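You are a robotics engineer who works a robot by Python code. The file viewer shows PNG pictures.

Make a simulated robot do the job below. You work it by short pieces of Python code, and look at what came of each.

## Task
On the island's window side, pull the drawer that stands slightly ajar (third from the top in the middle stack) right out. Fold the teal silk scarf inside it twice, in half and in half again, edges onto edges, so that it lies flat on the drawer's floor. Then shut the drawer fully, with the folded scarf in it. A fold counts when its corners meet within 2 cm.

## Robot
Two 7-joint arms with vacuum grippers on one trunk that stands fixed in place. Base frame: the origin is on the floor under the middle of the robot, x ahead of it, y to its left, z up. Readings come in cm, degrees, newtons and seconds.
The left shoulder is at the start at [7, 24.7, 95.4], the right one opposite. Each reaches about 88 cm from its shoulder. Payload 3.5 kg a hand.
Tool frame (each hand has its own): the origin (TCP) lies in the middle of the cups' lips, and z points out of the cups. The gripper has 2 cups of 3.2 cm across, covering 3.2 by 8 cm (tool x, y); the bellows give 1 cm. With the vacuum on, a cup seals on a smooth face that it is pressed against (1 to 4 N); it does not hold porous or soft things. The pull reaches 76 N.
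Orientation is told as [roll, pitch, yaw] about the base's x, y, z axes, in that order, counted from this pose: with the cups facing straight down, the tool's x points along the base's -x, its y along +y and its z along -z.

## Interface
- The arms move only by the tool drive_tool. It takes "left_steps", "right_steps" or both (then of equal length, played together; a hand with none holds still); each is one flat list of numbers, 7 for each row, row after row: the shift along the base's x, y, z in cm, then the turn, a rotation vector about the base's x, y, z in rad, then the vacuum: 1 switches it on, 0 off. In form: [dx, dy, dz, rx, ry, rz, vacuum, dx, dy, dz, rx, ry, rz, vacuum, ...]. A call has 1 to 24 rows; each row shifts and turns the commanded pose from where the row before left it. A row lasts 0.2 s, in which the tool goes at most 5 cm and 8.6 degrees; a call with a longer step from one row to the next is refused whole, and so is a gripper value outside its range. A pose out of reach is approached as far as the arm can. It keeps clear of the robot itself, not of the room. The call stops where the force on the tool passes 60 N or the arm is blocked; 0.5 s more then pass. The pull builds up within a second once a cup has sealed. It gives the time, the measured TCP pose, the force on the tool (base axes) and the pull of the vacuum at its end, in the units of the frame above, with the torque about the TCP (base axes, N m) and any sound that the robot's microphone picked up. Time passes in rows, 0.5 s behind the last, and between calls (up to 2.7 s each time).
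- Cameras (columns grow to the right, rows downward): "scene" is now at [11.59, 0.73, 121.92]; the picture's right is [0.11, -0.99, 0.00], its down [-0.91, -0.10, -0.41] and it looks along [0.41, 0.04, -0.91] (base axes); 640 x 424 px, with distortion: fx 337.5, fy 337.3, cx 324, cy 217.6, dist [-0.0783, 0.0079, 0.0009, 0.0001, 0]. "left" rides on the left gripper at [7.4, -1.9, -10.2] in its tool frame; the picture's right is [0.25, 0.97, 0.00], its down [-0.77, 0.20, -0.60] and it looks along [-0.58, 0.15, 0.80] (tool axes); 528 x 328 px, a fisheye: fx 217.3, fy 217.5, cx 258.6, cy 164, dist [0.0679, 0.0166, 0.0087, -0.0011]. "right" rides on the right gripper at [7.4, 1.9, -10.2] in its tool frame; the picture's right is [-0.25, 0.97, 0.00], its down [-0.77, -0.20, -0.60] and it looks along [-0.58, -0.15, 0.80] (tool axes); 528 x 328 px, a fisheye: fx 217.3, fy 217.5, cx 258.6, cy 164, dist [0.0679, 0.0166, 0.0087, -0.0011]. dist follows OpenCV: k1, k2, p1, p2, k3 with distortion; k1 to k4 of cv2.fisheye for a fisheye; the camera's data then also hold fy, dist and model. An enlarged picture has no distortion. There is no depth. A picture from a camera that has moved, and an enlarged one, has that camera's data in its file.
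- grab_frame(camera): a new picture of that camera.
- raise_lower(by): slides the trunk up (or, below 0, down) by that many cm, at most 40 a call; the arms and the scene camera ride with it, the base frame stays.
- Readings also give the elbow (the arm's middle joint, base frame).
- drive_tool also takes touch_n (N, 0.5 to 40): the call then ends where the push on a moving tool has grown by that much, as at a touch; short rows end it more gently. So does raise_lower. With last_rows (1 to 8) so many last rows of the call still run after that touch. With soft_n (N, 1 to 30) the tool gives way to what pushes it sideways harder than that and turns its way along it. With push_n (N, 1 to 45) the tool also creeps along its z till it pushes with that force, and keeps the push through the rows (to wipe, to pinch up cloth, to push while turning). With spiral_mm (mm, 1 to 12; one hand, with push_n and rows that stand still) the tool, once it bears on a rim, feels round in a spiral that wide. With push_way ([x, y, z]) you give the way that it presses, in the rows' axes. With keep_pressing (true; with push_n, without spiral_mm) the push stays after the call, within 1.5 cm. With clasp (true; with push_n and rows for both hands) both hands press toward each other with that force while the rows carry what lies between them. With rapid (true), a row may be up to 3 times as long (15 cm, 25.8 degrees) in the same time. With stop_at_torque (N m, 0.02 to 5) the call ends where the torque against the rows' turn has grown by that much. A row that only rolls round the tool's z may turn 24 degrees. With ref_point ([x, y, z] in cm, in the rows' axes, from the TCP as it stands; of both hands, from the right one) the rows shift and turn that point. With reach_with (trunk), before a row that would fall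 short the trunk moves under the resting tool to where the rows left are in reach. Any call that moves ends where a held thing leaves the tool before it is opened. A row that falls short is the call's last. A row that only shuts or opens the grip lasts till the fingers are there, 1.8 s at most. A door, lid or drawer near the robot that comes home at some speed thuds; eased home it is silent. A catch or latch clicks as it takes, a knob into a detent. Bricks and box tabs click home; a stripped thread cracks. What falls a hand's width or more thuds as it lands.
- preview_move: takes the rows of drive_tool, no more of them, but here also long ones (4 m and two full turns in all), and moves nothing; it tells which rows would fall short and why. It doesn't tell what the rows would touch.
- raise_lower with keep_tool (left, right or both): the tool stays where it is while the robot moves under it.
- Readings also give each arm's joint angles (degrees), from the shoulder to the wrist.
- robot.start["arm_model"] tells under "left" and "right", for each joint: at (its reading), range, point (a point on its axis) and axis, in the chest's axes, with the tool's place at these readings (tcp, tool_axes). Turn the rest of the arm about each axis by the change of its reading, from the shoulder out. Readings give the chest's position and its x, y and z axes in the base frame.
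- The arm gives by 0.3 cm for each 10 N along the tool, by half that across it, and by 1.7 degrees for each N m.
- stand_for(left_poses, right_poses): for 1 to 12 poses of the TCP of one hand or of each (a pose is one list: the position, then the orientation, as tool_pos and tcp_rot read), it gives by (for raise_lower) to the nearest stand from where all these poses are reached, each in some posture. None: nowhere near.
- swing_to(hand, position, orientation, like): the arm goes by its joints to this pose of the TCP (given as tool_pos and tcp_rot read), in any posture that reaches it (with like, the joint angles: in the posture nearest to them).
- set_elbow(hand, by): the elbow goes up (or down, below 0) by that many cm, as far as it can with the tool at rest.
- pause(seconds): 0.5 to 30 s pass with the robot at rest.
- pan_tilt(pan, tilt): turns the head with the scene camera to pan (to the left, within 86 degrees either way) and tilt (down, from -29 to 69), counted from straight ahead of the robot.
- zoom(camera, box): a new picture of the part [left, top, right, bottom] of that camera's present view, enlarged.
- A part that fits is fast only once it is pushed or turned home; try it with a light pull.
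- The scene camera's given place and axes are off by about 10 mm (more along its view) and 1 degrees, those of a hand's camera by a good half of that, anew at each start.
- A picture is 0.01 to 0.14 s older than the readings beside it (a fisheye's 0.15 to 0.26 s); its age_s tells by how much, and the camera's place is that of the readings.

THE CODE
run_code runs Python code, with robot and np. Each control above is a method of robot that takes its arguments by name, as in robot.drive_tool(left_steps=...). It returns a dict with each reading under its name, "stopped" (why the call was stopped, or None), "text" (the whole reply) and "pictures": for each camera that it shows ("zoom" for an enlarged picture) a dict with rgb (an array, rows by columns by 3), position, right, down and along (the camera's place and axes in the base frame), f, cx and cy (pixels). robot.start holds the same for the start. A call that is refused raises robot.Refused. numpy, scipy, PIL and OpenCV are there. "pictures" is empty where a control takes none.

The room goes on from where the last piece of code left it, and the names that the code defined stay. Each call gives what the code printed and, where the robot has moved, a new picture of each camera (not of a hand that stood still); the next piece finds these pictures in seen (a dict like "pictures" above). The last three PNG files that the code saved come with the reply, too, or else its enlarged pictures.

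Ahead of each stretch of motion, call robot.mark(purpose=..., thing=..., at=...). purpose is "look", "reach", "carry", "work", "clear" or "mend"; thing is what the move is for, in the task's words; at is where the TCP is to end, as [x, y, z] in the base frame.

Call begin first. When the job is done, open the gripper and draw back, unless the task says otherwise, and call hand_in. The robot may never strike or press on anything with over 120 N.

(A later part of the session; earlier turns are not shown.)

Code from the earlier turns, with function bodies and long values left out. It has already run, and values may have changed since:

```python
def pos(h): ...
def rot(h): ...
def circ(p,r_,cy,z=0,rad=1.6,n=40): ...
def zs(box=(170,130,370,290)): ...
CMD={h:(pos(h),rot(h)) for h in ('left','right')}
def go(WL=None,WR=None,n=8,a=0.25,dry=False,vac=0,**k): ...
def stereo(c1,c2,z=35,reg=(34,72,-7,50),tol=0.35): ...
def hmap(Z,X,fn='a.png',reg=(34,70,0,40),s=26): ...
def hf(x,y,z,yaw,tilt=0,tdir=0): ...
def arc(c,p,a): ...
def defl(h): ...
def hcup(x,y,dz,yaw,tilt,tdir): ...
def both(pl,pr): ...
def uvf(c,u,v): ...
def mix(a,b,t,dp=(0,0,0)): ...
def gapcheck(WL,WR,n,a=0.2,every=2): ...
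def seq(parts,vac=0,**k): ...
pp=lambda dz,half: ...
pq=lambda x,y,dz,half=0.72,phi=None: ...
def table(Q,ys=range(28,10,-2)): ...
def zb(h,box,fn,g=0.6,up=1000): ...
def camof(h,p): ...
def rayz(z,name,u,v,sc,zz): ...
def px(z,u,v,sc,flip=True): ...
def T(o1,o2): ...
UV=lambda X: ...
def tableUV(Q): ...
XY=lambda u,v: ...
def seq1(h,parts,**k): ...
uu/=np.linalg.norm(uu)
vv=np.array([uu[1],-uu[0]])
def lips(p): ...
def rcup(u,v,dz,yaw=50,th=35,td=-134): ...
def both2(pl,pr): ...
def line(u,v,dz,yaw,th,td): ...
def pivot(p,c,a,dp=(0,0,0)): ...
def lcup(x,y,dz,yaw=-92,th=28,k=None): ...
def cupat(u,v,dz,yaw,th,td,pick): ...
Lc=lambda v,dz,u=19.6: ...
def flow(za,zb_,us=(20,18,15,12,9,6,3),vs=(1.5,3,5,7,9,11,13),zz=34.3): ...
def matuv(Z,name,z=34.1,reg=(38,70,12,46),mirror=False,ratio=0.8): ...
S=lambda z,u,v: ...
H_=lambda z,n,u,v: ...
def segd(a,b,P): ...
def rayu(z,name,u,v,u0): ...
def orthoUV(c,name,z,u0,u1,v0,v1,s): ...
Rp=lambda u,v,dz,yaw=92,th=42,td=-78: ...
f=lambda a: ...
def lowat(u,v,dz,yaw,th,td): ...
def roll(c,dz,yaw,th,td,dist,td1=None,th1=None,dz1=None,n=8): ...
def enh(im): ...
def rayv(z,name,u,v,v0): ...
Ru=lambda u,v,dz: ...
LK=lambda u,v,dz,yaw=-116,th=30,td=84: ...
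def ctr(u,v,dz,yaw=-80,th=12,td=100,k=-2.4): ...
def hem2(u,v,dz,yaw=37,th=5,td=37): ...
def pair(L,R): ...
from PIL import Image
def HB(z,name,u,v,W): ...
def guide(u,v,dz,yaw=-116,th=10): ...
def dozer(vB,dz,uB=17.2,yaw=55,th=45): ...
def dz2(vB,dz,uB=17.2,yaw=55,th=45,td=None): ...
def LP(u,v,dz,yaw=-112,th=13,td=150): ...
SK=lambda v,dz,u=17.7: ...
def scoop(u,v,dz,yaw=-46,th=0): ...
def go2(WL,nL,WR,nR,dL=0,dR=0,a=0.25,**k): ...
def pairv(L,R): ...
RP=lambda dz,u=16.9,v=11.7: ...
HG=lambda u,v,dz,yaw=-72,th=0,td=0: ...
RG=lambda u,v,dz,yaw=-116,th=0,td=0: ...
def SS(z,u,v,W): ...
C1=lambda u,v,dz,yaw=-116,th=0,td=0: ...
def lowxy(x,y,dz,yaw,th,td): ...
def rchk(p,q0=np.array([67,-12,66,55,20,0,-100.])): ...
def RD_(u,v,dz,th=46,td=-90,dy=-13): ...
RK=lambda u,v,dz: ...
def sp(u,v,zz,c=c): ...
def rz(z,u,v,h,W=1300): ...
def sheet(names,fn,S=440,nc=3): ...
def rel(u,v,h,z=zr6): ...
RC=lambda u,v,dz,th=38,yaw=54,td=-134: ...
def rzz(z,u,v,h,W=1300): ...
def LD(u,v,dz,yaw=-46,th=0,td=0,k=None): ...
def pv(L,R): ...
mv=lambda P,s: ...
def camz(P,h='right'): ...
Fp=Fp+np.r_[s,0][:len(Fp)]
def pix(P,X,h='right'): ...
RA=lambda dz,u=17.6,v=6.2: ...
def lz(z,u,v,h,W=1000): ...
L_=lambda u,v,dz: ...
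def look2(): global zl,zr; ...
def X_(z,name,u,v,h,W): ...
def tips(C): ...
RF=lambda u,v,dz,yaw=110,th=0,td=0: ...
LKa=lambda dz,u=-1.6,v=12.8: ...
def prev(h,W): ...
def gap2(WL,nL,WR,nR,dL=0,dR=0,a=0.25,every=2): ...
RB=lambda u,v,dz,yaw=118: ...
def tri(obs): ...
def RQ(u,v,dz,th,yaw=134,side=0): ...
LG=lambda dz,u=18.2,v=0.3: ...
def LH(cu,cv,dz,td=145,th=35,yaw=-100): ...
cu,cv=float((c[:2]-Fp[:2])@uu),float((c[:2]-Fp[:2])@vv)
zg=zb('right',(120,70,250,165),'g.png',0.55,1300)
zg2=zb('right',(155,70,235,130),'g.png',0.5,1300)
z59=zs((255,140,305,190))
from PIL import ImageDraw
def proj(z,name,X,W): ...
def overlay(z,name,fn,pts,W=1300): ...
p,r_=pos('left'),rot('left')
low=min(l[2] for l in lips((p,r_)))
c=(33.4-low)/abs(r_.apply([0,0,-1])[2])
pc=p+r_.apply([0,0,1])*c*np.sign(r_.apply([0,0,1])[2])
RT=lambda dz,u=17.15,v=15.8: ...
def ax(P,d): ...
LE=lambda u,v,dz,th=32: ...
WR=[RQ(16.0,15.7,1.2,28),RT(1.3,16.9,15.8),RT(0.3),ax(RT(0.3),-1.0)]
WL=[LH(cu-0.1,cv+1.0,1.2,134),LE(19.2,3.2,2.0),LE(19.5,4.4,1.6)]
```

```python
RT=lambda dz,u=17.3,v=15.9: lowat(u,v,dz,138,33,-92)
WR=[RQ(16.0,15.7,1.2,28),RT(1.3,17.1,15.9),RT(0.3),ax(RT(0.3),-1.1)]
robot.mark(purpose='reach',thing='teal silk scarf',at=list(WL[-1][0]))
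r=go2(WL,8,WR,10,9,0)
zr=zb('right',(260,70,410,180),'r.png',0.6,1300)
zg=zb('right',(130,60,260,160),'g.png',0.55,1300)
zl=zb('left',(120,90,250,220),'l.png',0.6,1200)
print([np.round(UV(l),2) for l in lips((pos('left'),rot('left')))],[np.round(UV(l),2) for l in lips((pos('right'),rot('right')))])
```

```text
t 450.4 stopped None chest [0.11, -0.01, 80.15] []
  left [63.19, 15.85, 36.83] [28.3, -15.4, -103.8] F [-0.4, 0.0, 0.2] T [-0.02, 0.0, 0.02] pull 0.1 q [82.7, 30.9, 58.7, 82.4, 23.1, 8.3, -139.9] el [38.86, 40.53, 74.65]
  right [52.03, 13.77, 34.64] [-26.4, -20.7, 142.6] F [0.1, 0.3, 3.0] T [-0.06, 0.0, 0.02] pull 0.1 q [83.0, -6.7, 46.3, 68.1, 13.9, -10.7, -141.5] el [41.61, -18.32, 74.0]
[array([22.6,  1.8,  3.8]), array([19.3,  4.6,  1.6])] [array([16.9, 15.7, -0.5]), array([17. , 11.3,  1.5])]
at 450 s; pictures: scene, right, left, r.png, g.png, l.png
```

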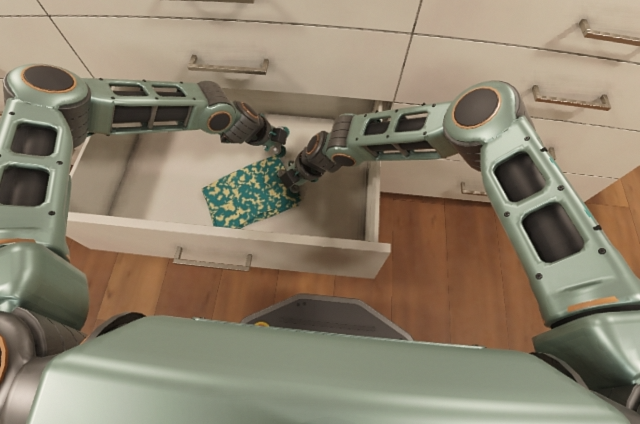

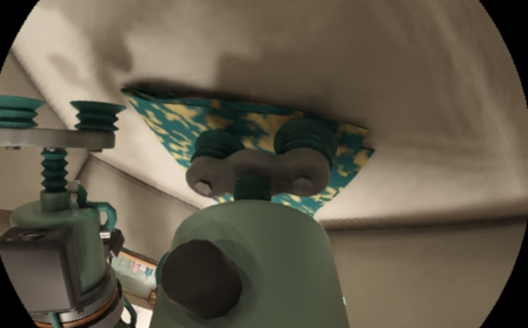

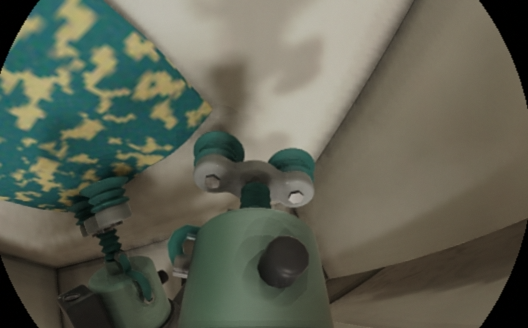

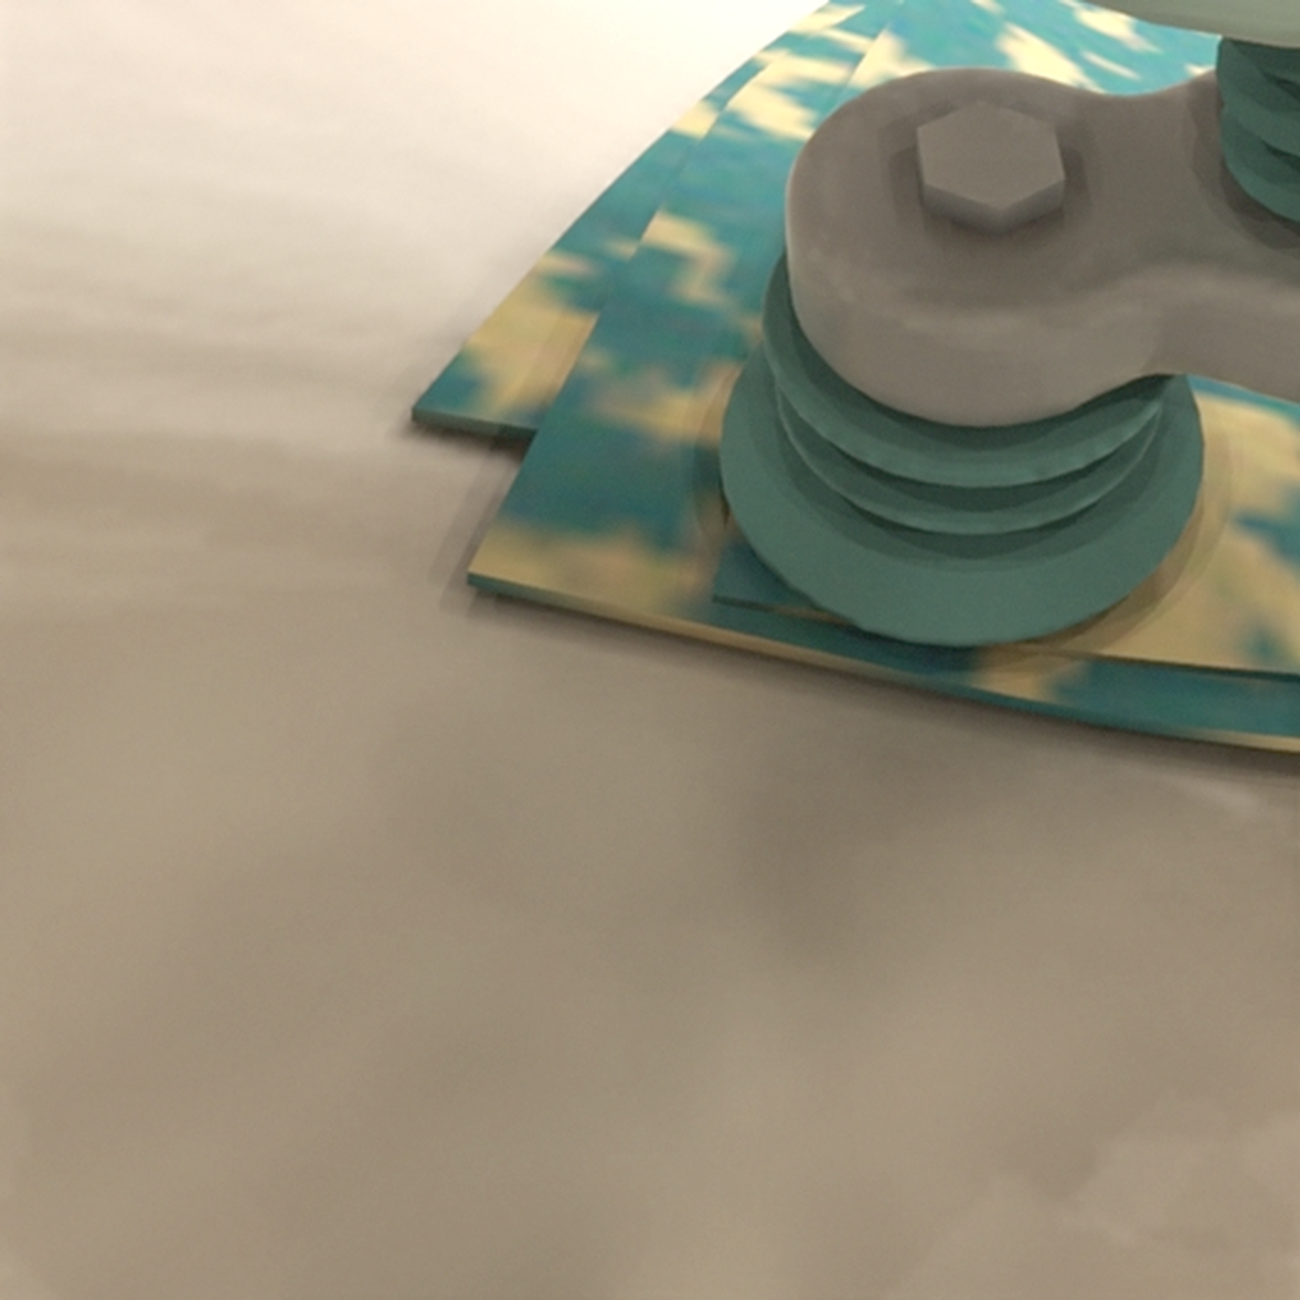

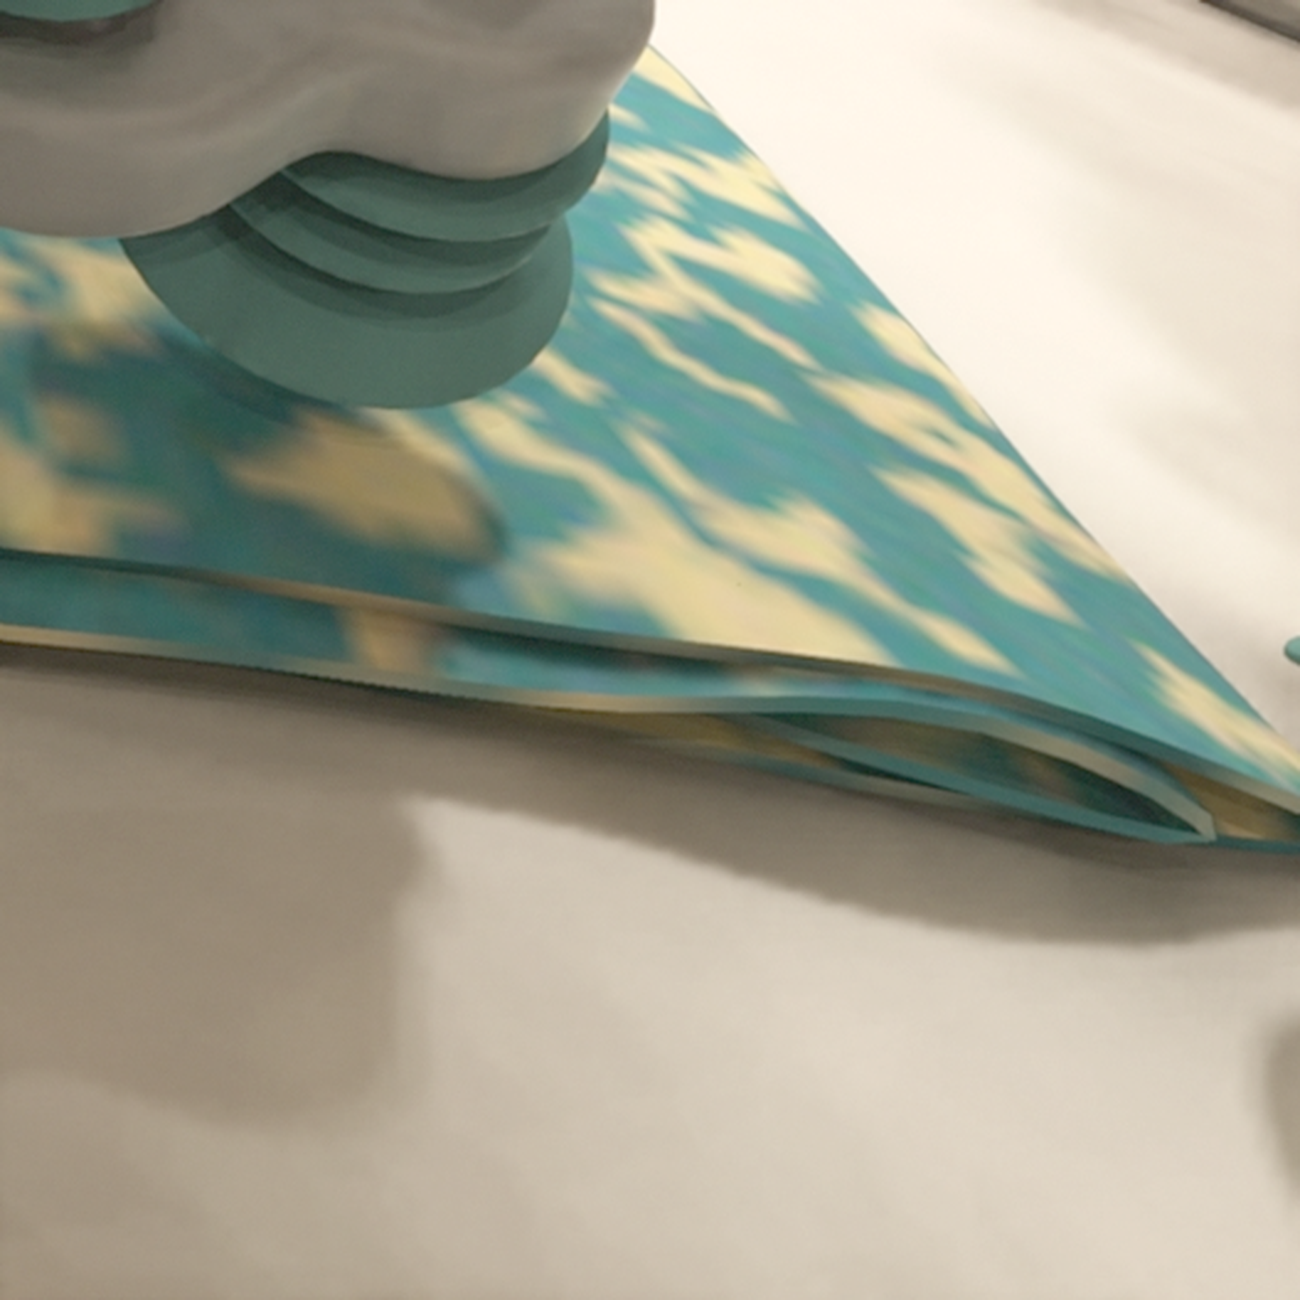

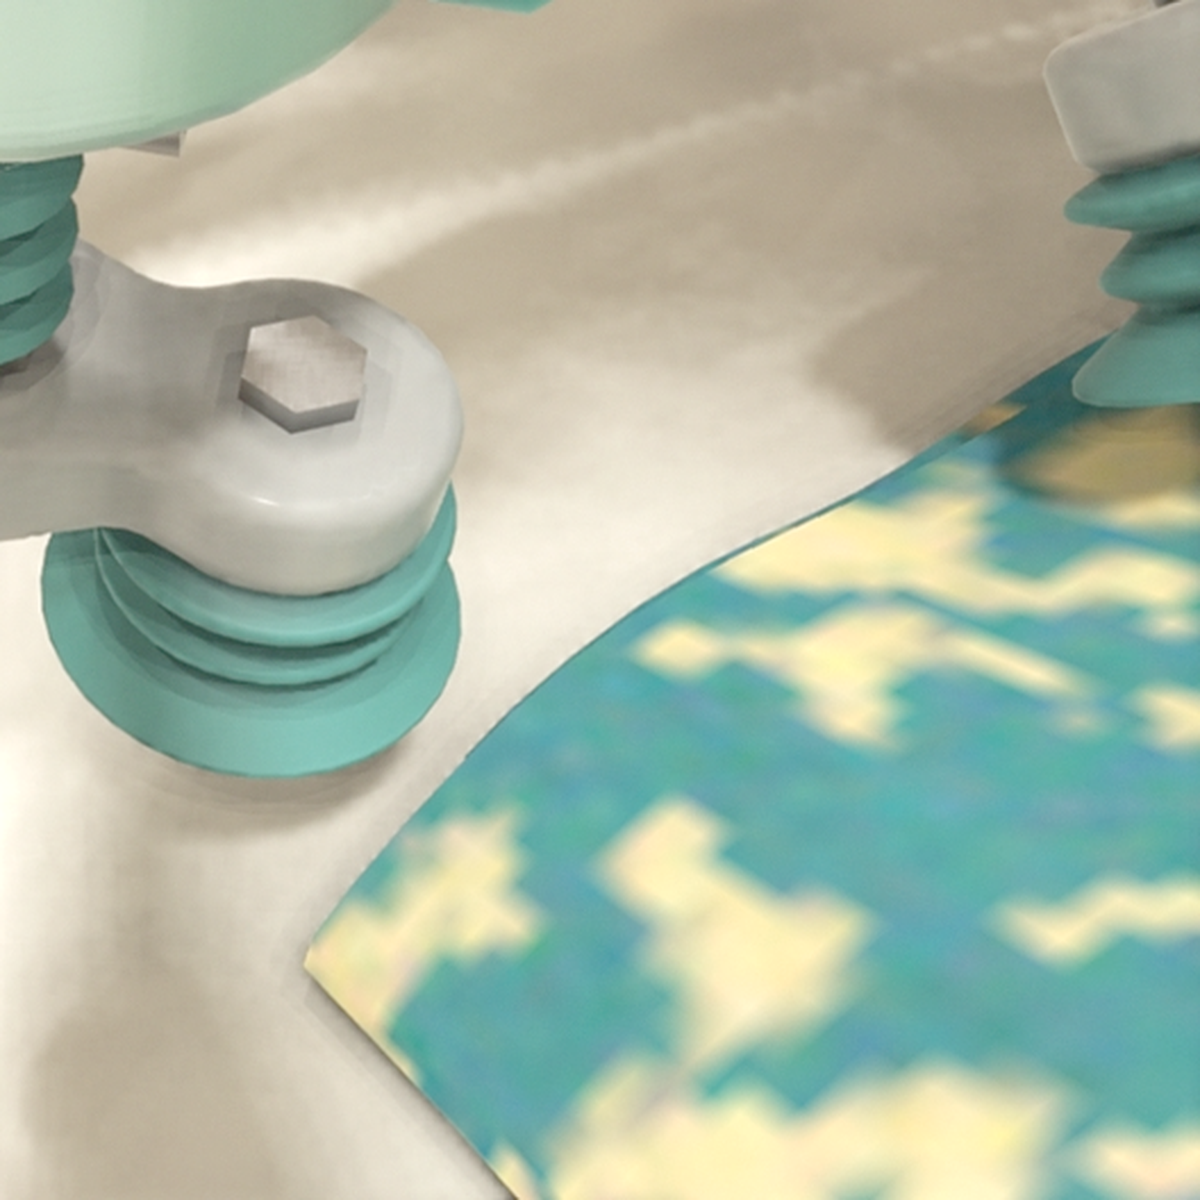

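```python
zg=zb('right',(85,60,185,150),'g.png',0.5,1300)
z60=zs((255,140,305,190)); Image.fromarray(z60['rgb']).resize((1200,int(1200*z60['rgb'].shape[0]/z60['rgb'].shape[1])),Image.LANCZOS).save('s.png')
tips({'TR':X_(zr,'right',714,598,0.45,1300),'BR':X_(zr,'right',468,579,0.3,1300),'BL':X_(zr,'right',412,414,0.15,1300)})
print(np.round([(zg['position'][:2]-Fp[:2])@uu,(zg['position'][:2]-Fp[:2])@vv,zg['position'][2]-33.3],1),np.round([(zl['position'][:2]-Fp[:2])@uu,(zl['position'][:2]-Fp[:2])@vv,zl['position'][2]-33.3],1))
print('G left',lz(zl,305,962,0.25,1200))
```

```text
TR [17.68 16.73  0.45]  BR [17.53 18.09  0.3 ]  BL [15.68 18.77  0.15]  
{'TR-BR': 1.37, 'TR-BL': 2.87, 'BR-BL': 1.98}
[26.8 17.1  6.5] [11.9 -1.3  9.3]
G left [19.81, 3.08]
at 450 s; pictures: g.png, s.png
```

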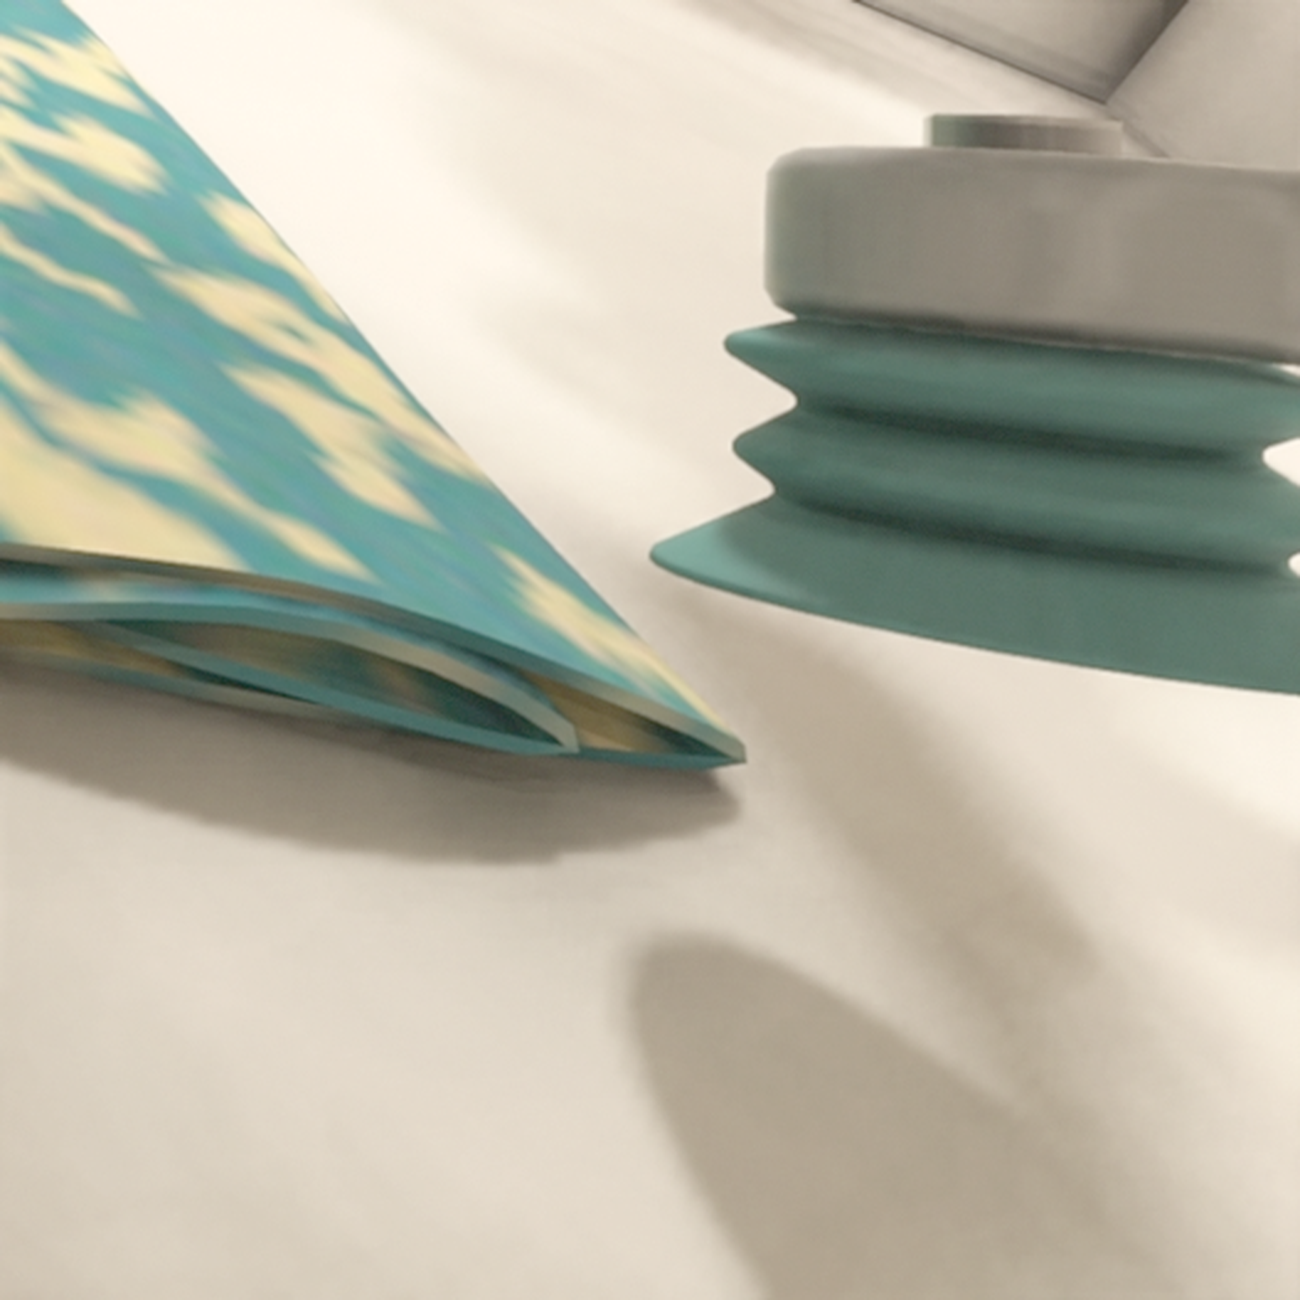

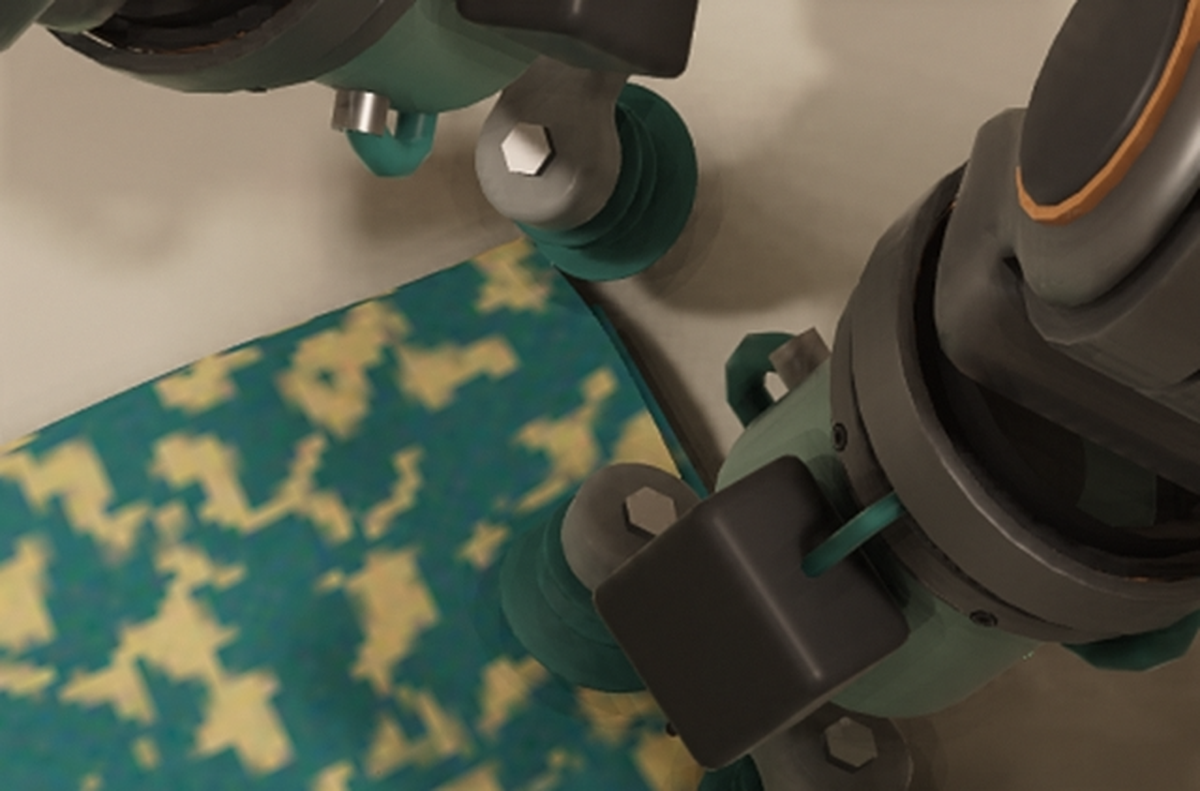

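```python
X,e=tri([(zg,'right',746,757,1300),(zl,'left',305,962,1200)]); print('G',np.round([(X[:2]-Fp[:2])@uu,(X[:2]-Fp[:2])@vv,X[2]-33.3],2),e)
print('G',[rzz(zg,746,757,h) for h in (0.15,0.3)],"G'",[rzz(zg,578,745,h) for h in (0.2,0.35)])
print('BL',[rzz(zg,x,y,0.22) for x,y in ((100,625),(250,680),(400,725),(520,750))])
print('TL',[rzz(zg,x,y,0.08) for x,y in ((50,665),(200,692),(320,712),(620,762))])
overlay(zg,'right','g.png',list(circ(pos('left'),rot('left'),2.4,n=37)))
# left cup seen by its own camera
hl=[l for l in lips((pos('left'),rot('left')))][1]; print(UV(hl))
overlay(zl,'left','l.png',list(circ(pos('left'),rot('left'),2.4,n=37)),1200)
```

```text
G [19.65  3.06  0.34] [0.07, 0.07]
G [[19.44, 2.75], [19.58, 3.07]] G' [[19.44, 4.44], [19.58, 4.72]]
BL [[18.65, 7.83], [19.04, 6.93], [19.35, 5.96], [19.51, 5.07]]
TL [[18.86, 8.29], [19.02, 7.23], [19.14, 6.34], [19.45, 3.96]]
[19.3  4.6  1.6]
at 450 s; pictures: g.png, l.png
```

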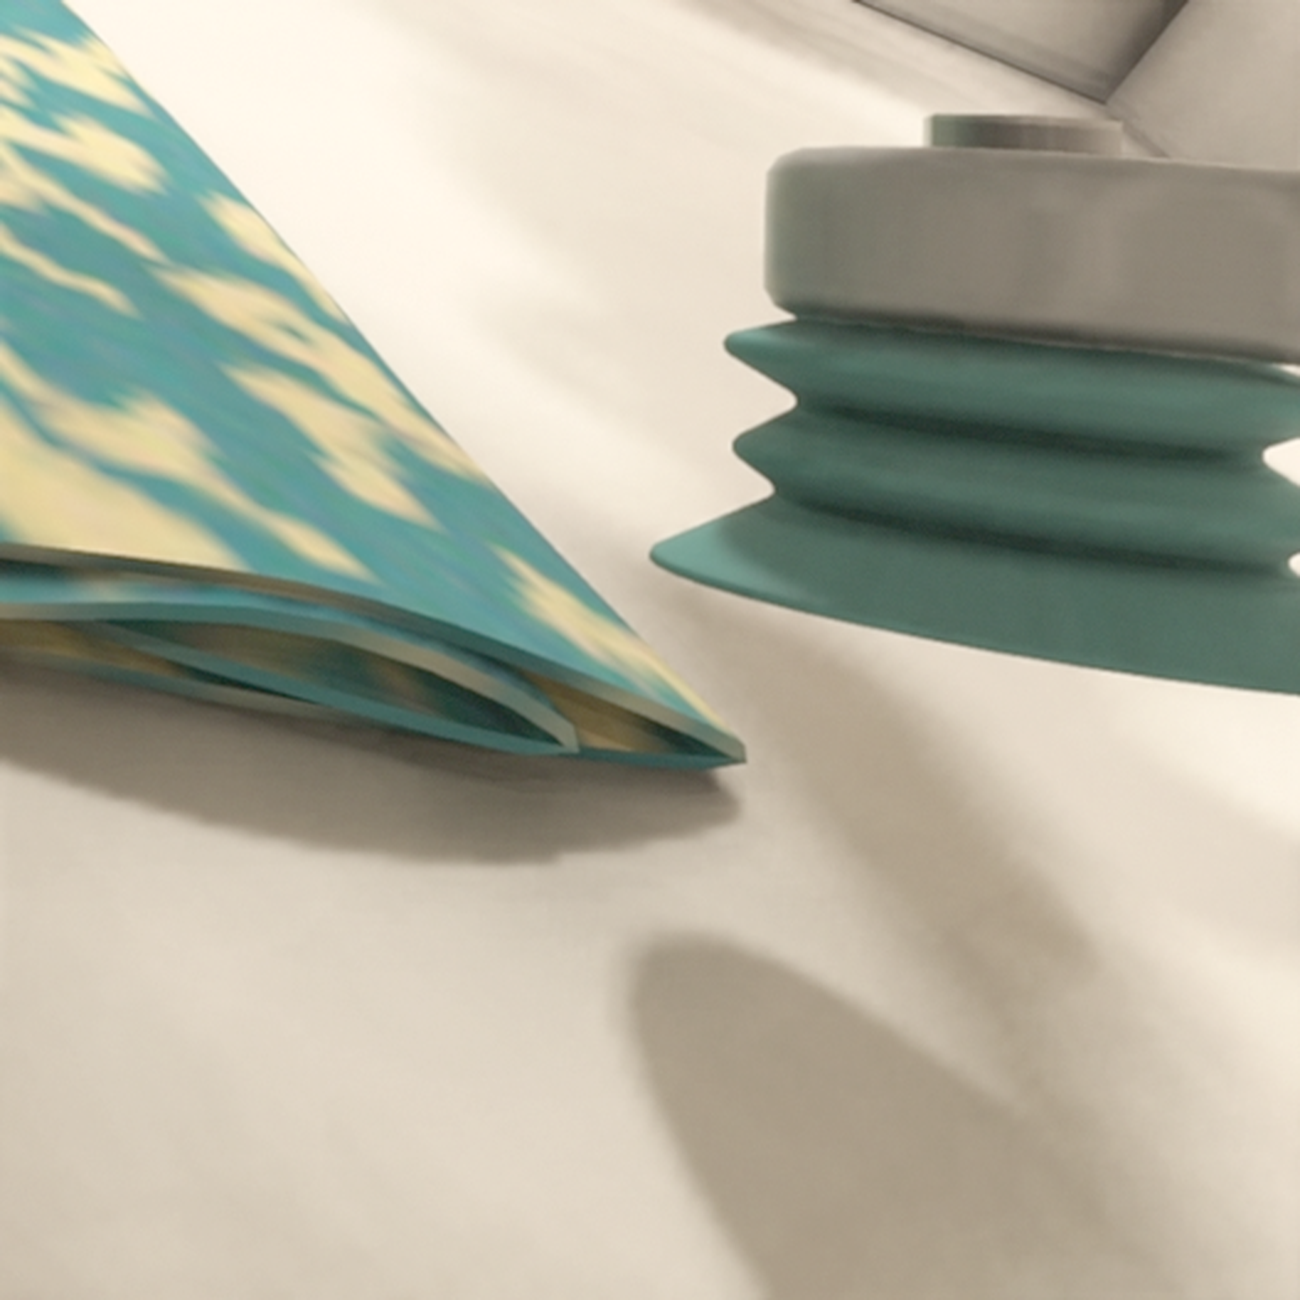

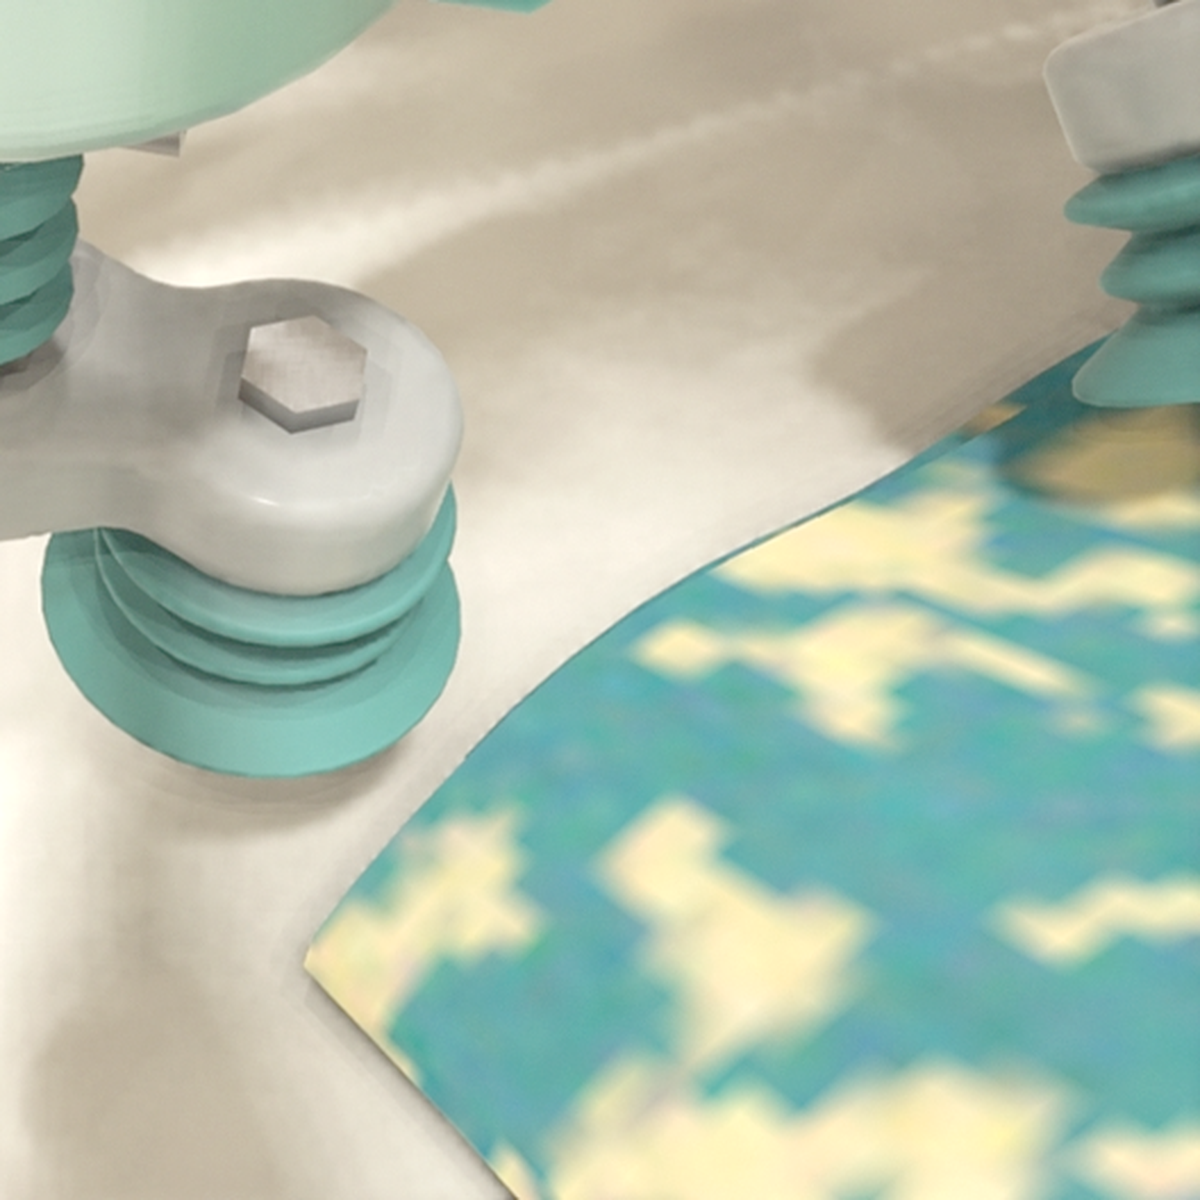

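```python
overlay(zg,'right','g.png',list(circ(pos('left'),rot('left'),-2.4,n=37)))
overlay(zl,'left','l.png',list(circ(pos('left'),rot('left'),-2.4,n=37)),1200)
```

```text
at 450 s; pictures: g.png, l.png
```

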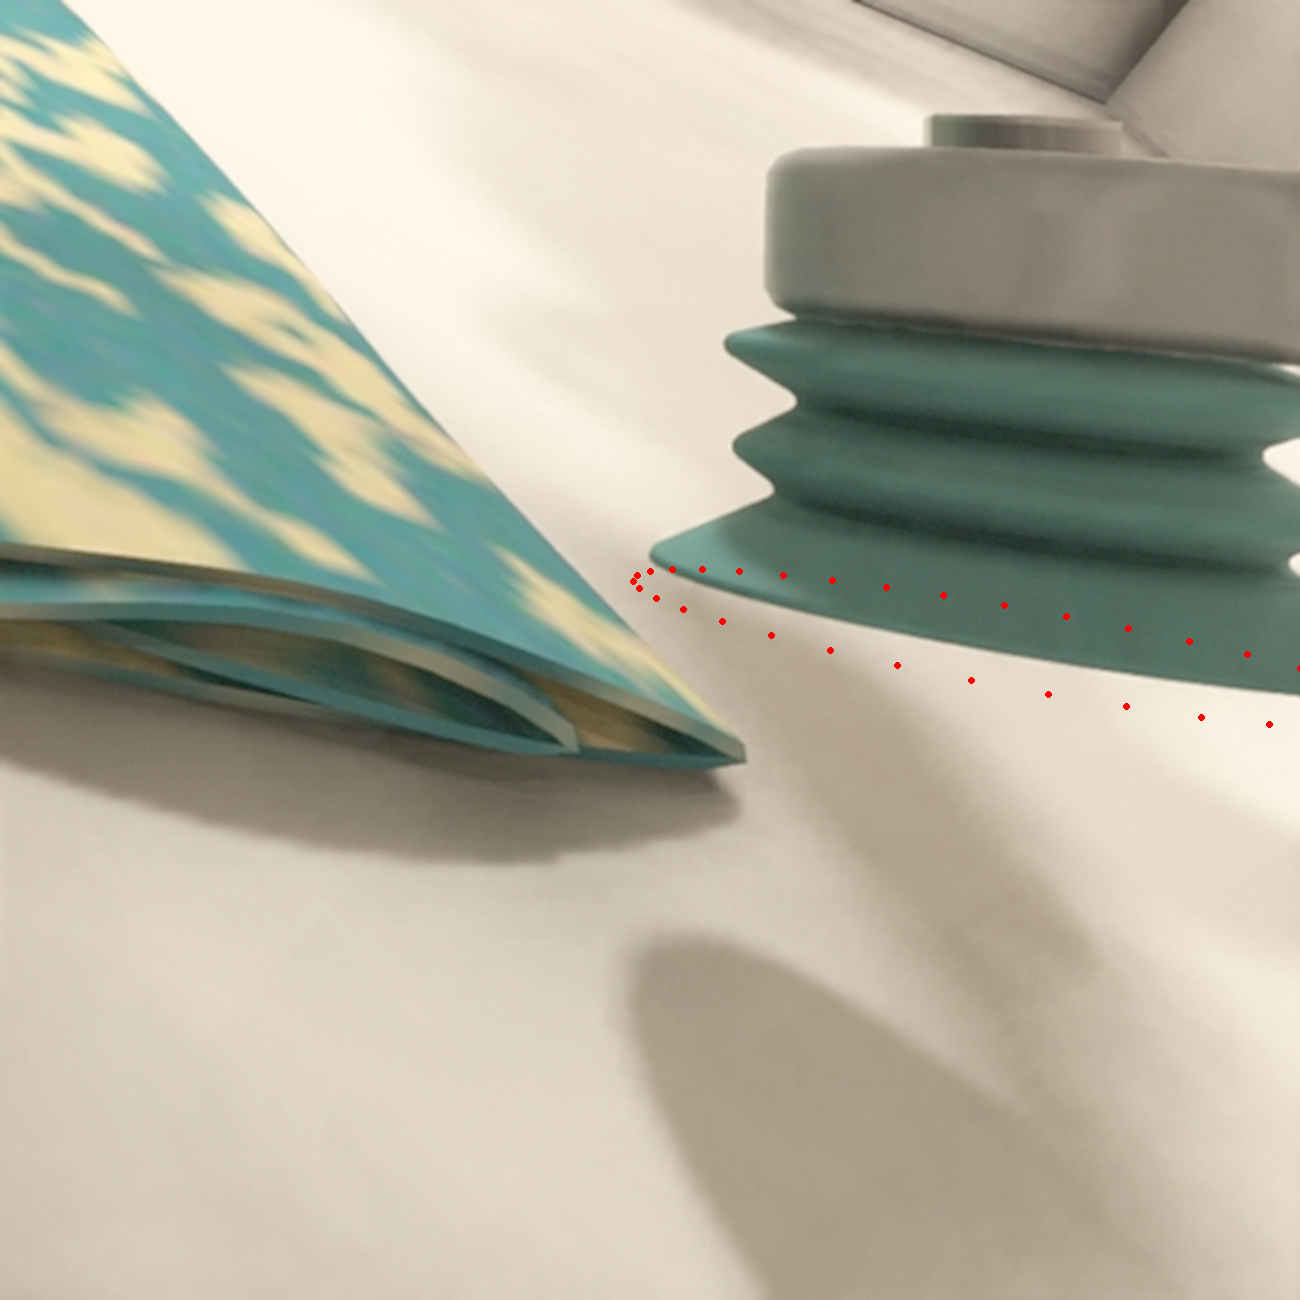

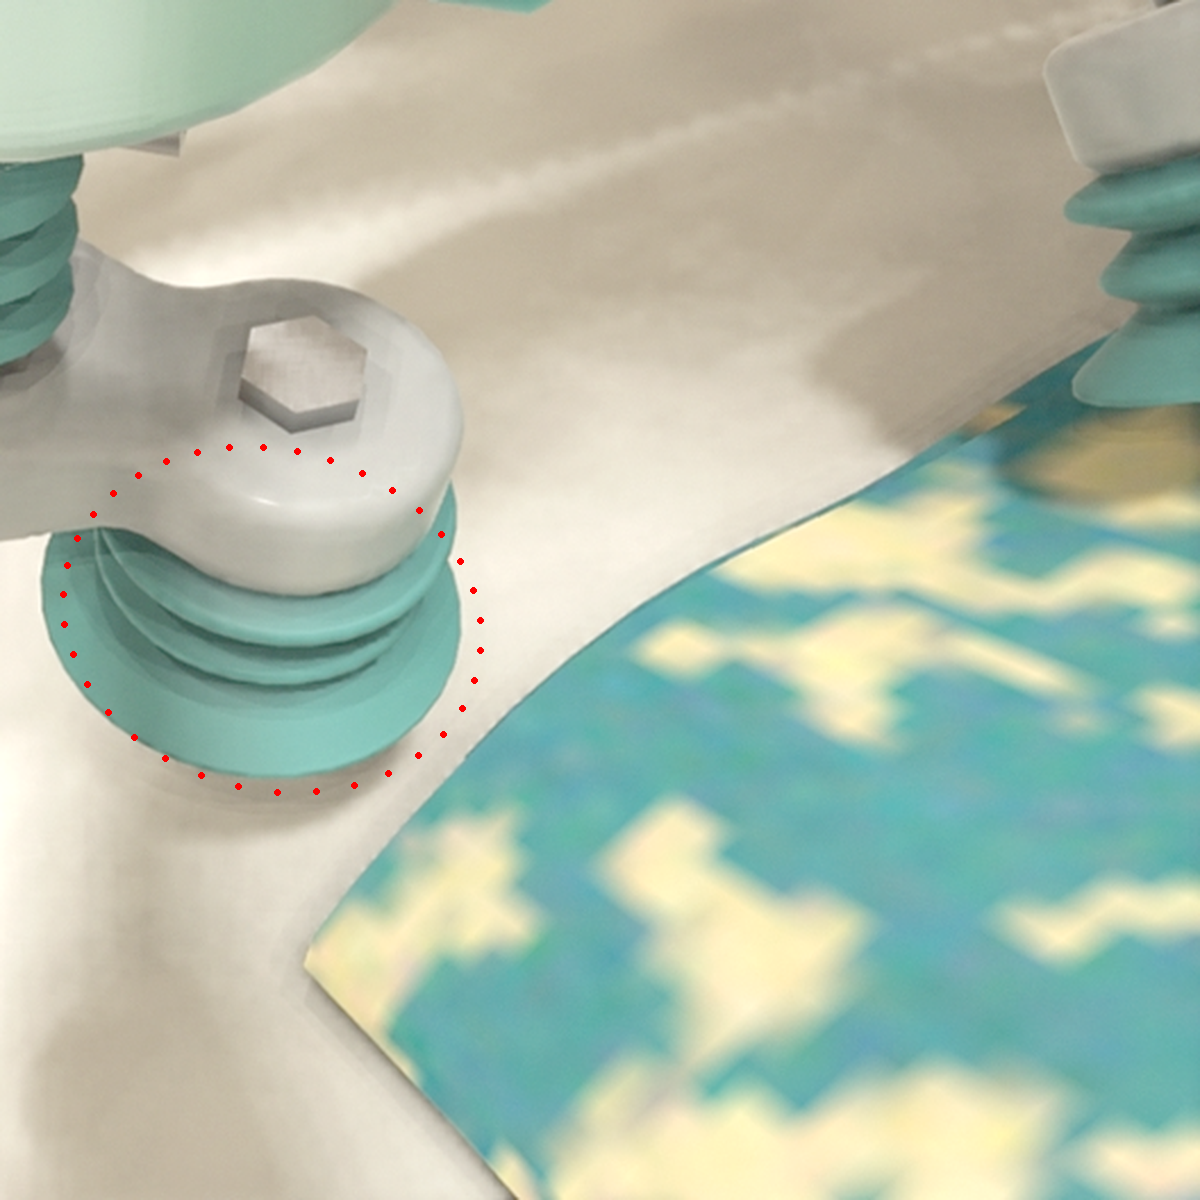

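```python
for yaw,th,td in ((-100,32,140),(-92,32,140),(-85,32,140),(-92,30,134),(-85,28,140)):
    L=lowat(18.6,5.8,-0.3,yaw,th,td); print(yaw,th,td,end=' '); pair(L,CMD['right'])
LE=lambda u,v,dz: lowat(u,v,dz,-88,31,140)
W=[LE(19.9,5.5,1.0),LE(19.75,5.75,0.42),LE(19.3,5.75,0.38)]
gapcheck(W+[LE(18.6,5.7,0.38)],[CMD['right']],10,every=5)
```

```text
-100 32 140 gap 1.6 (11, 12) L (6.6, 'h2', 14) [  80.   31.   58.   83.   21.   11. -141.] 0.0 R (5.3, 'wallR', 14) [  83.   -7.   46.   68.   14.  -11. -142.] 0.0
-92 32 140 gap 2.2 (11, 12) L (6.6, 'h2', 13) [  79.   31.   60.   83.   22.   11. -134.] 0.0 R (5.3, 'wallR', 14) [  83.   -7.   46.   68.   14.  -11. -142.] 0.0
-85 32 140 gap 2.7 (12, 1) L (6.6, 'h2', 13) [  78.   32.   62.   83.   23.   11. -129.] 0.0 R (5.3, 'wallR', 14) [  83.   -7.   46.   68.   14.  -11. -142.] 0.0
-92 30 134 gap 2.6 (11, 12) L (5.5, 'h2', 13) [  79.   30.   61.   80.   24.    6. -133.] 0.0 R (5.3, 'wallR', 14) [  83.   -7.   46.   68.   14.  -11. -142.] 0.0
-85 28 140 gap 2.8 (12, 1) L (5.4, 'h2', 13) [  79.   30.   62.   80.   28.    9. -127.] 0.0 R (5.3, 'wallR', 14) [  83.   -7.   46.   68.   14.  -11. -142.] 0.0
5 [63.3 15.4 36.6] [52.1 14.  34.7] gap 3.9 (4.6, 'h2', 15) (5.3, 'wallR', 14) err 0.0 0.0
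10 [62.  16.  35.5] [52.1 14.  34.7] gap 2.8 (6.0, 'h2', 14) (5.3, 'wallR', 14) err 0.0 0.0
every row is in reach
at 450 s; pictures: scene
```

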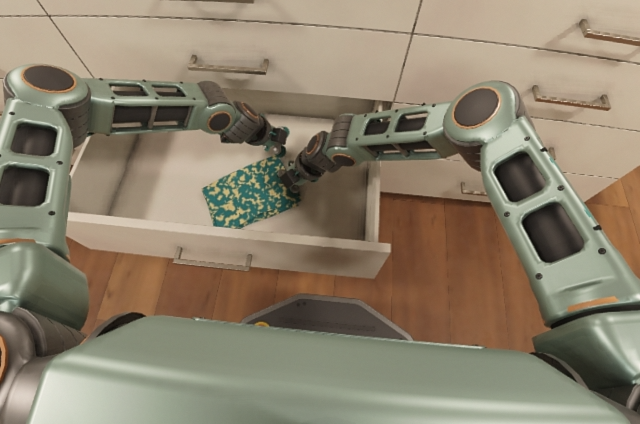

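```python
robot.mark(purpose='reach',thing='teal silk scarf',at=list(W[-1][0]))
r=go(W,None,n=8)
zg=zb('right',(100,65,190,145),'g.png',0.5,1300)
zl=zb('left',(140,100,240,200),'l.png',0.6,1200)
print([np.round([(l[:2]-Fp[:2])@uu,(l[:2]-Fp[:2])@vv,l[2]-33.3],2) for l in lips((pos('left'),rot('left')))])
```

```text
t 452.4 stopped None chest [0.1, -0.01, 80.15] []
  left [62.15, 15.41, 35.38] [24.1, -20.3, -92.1] F [-0.2, 0.2, 0.0] T [-0.03, 0.0, 0.01] pull 0.1 q [80.1, 30.8, 60.7, 82.5, 24.1, 10.2, -129.1] el [38.45, 40.78, 73.17]
[array([21.86,  2.49,  2.17]), array([19.18,  6.03,  0.33])]
at 453 s; pictures: scene, left, g.png, l.png
```

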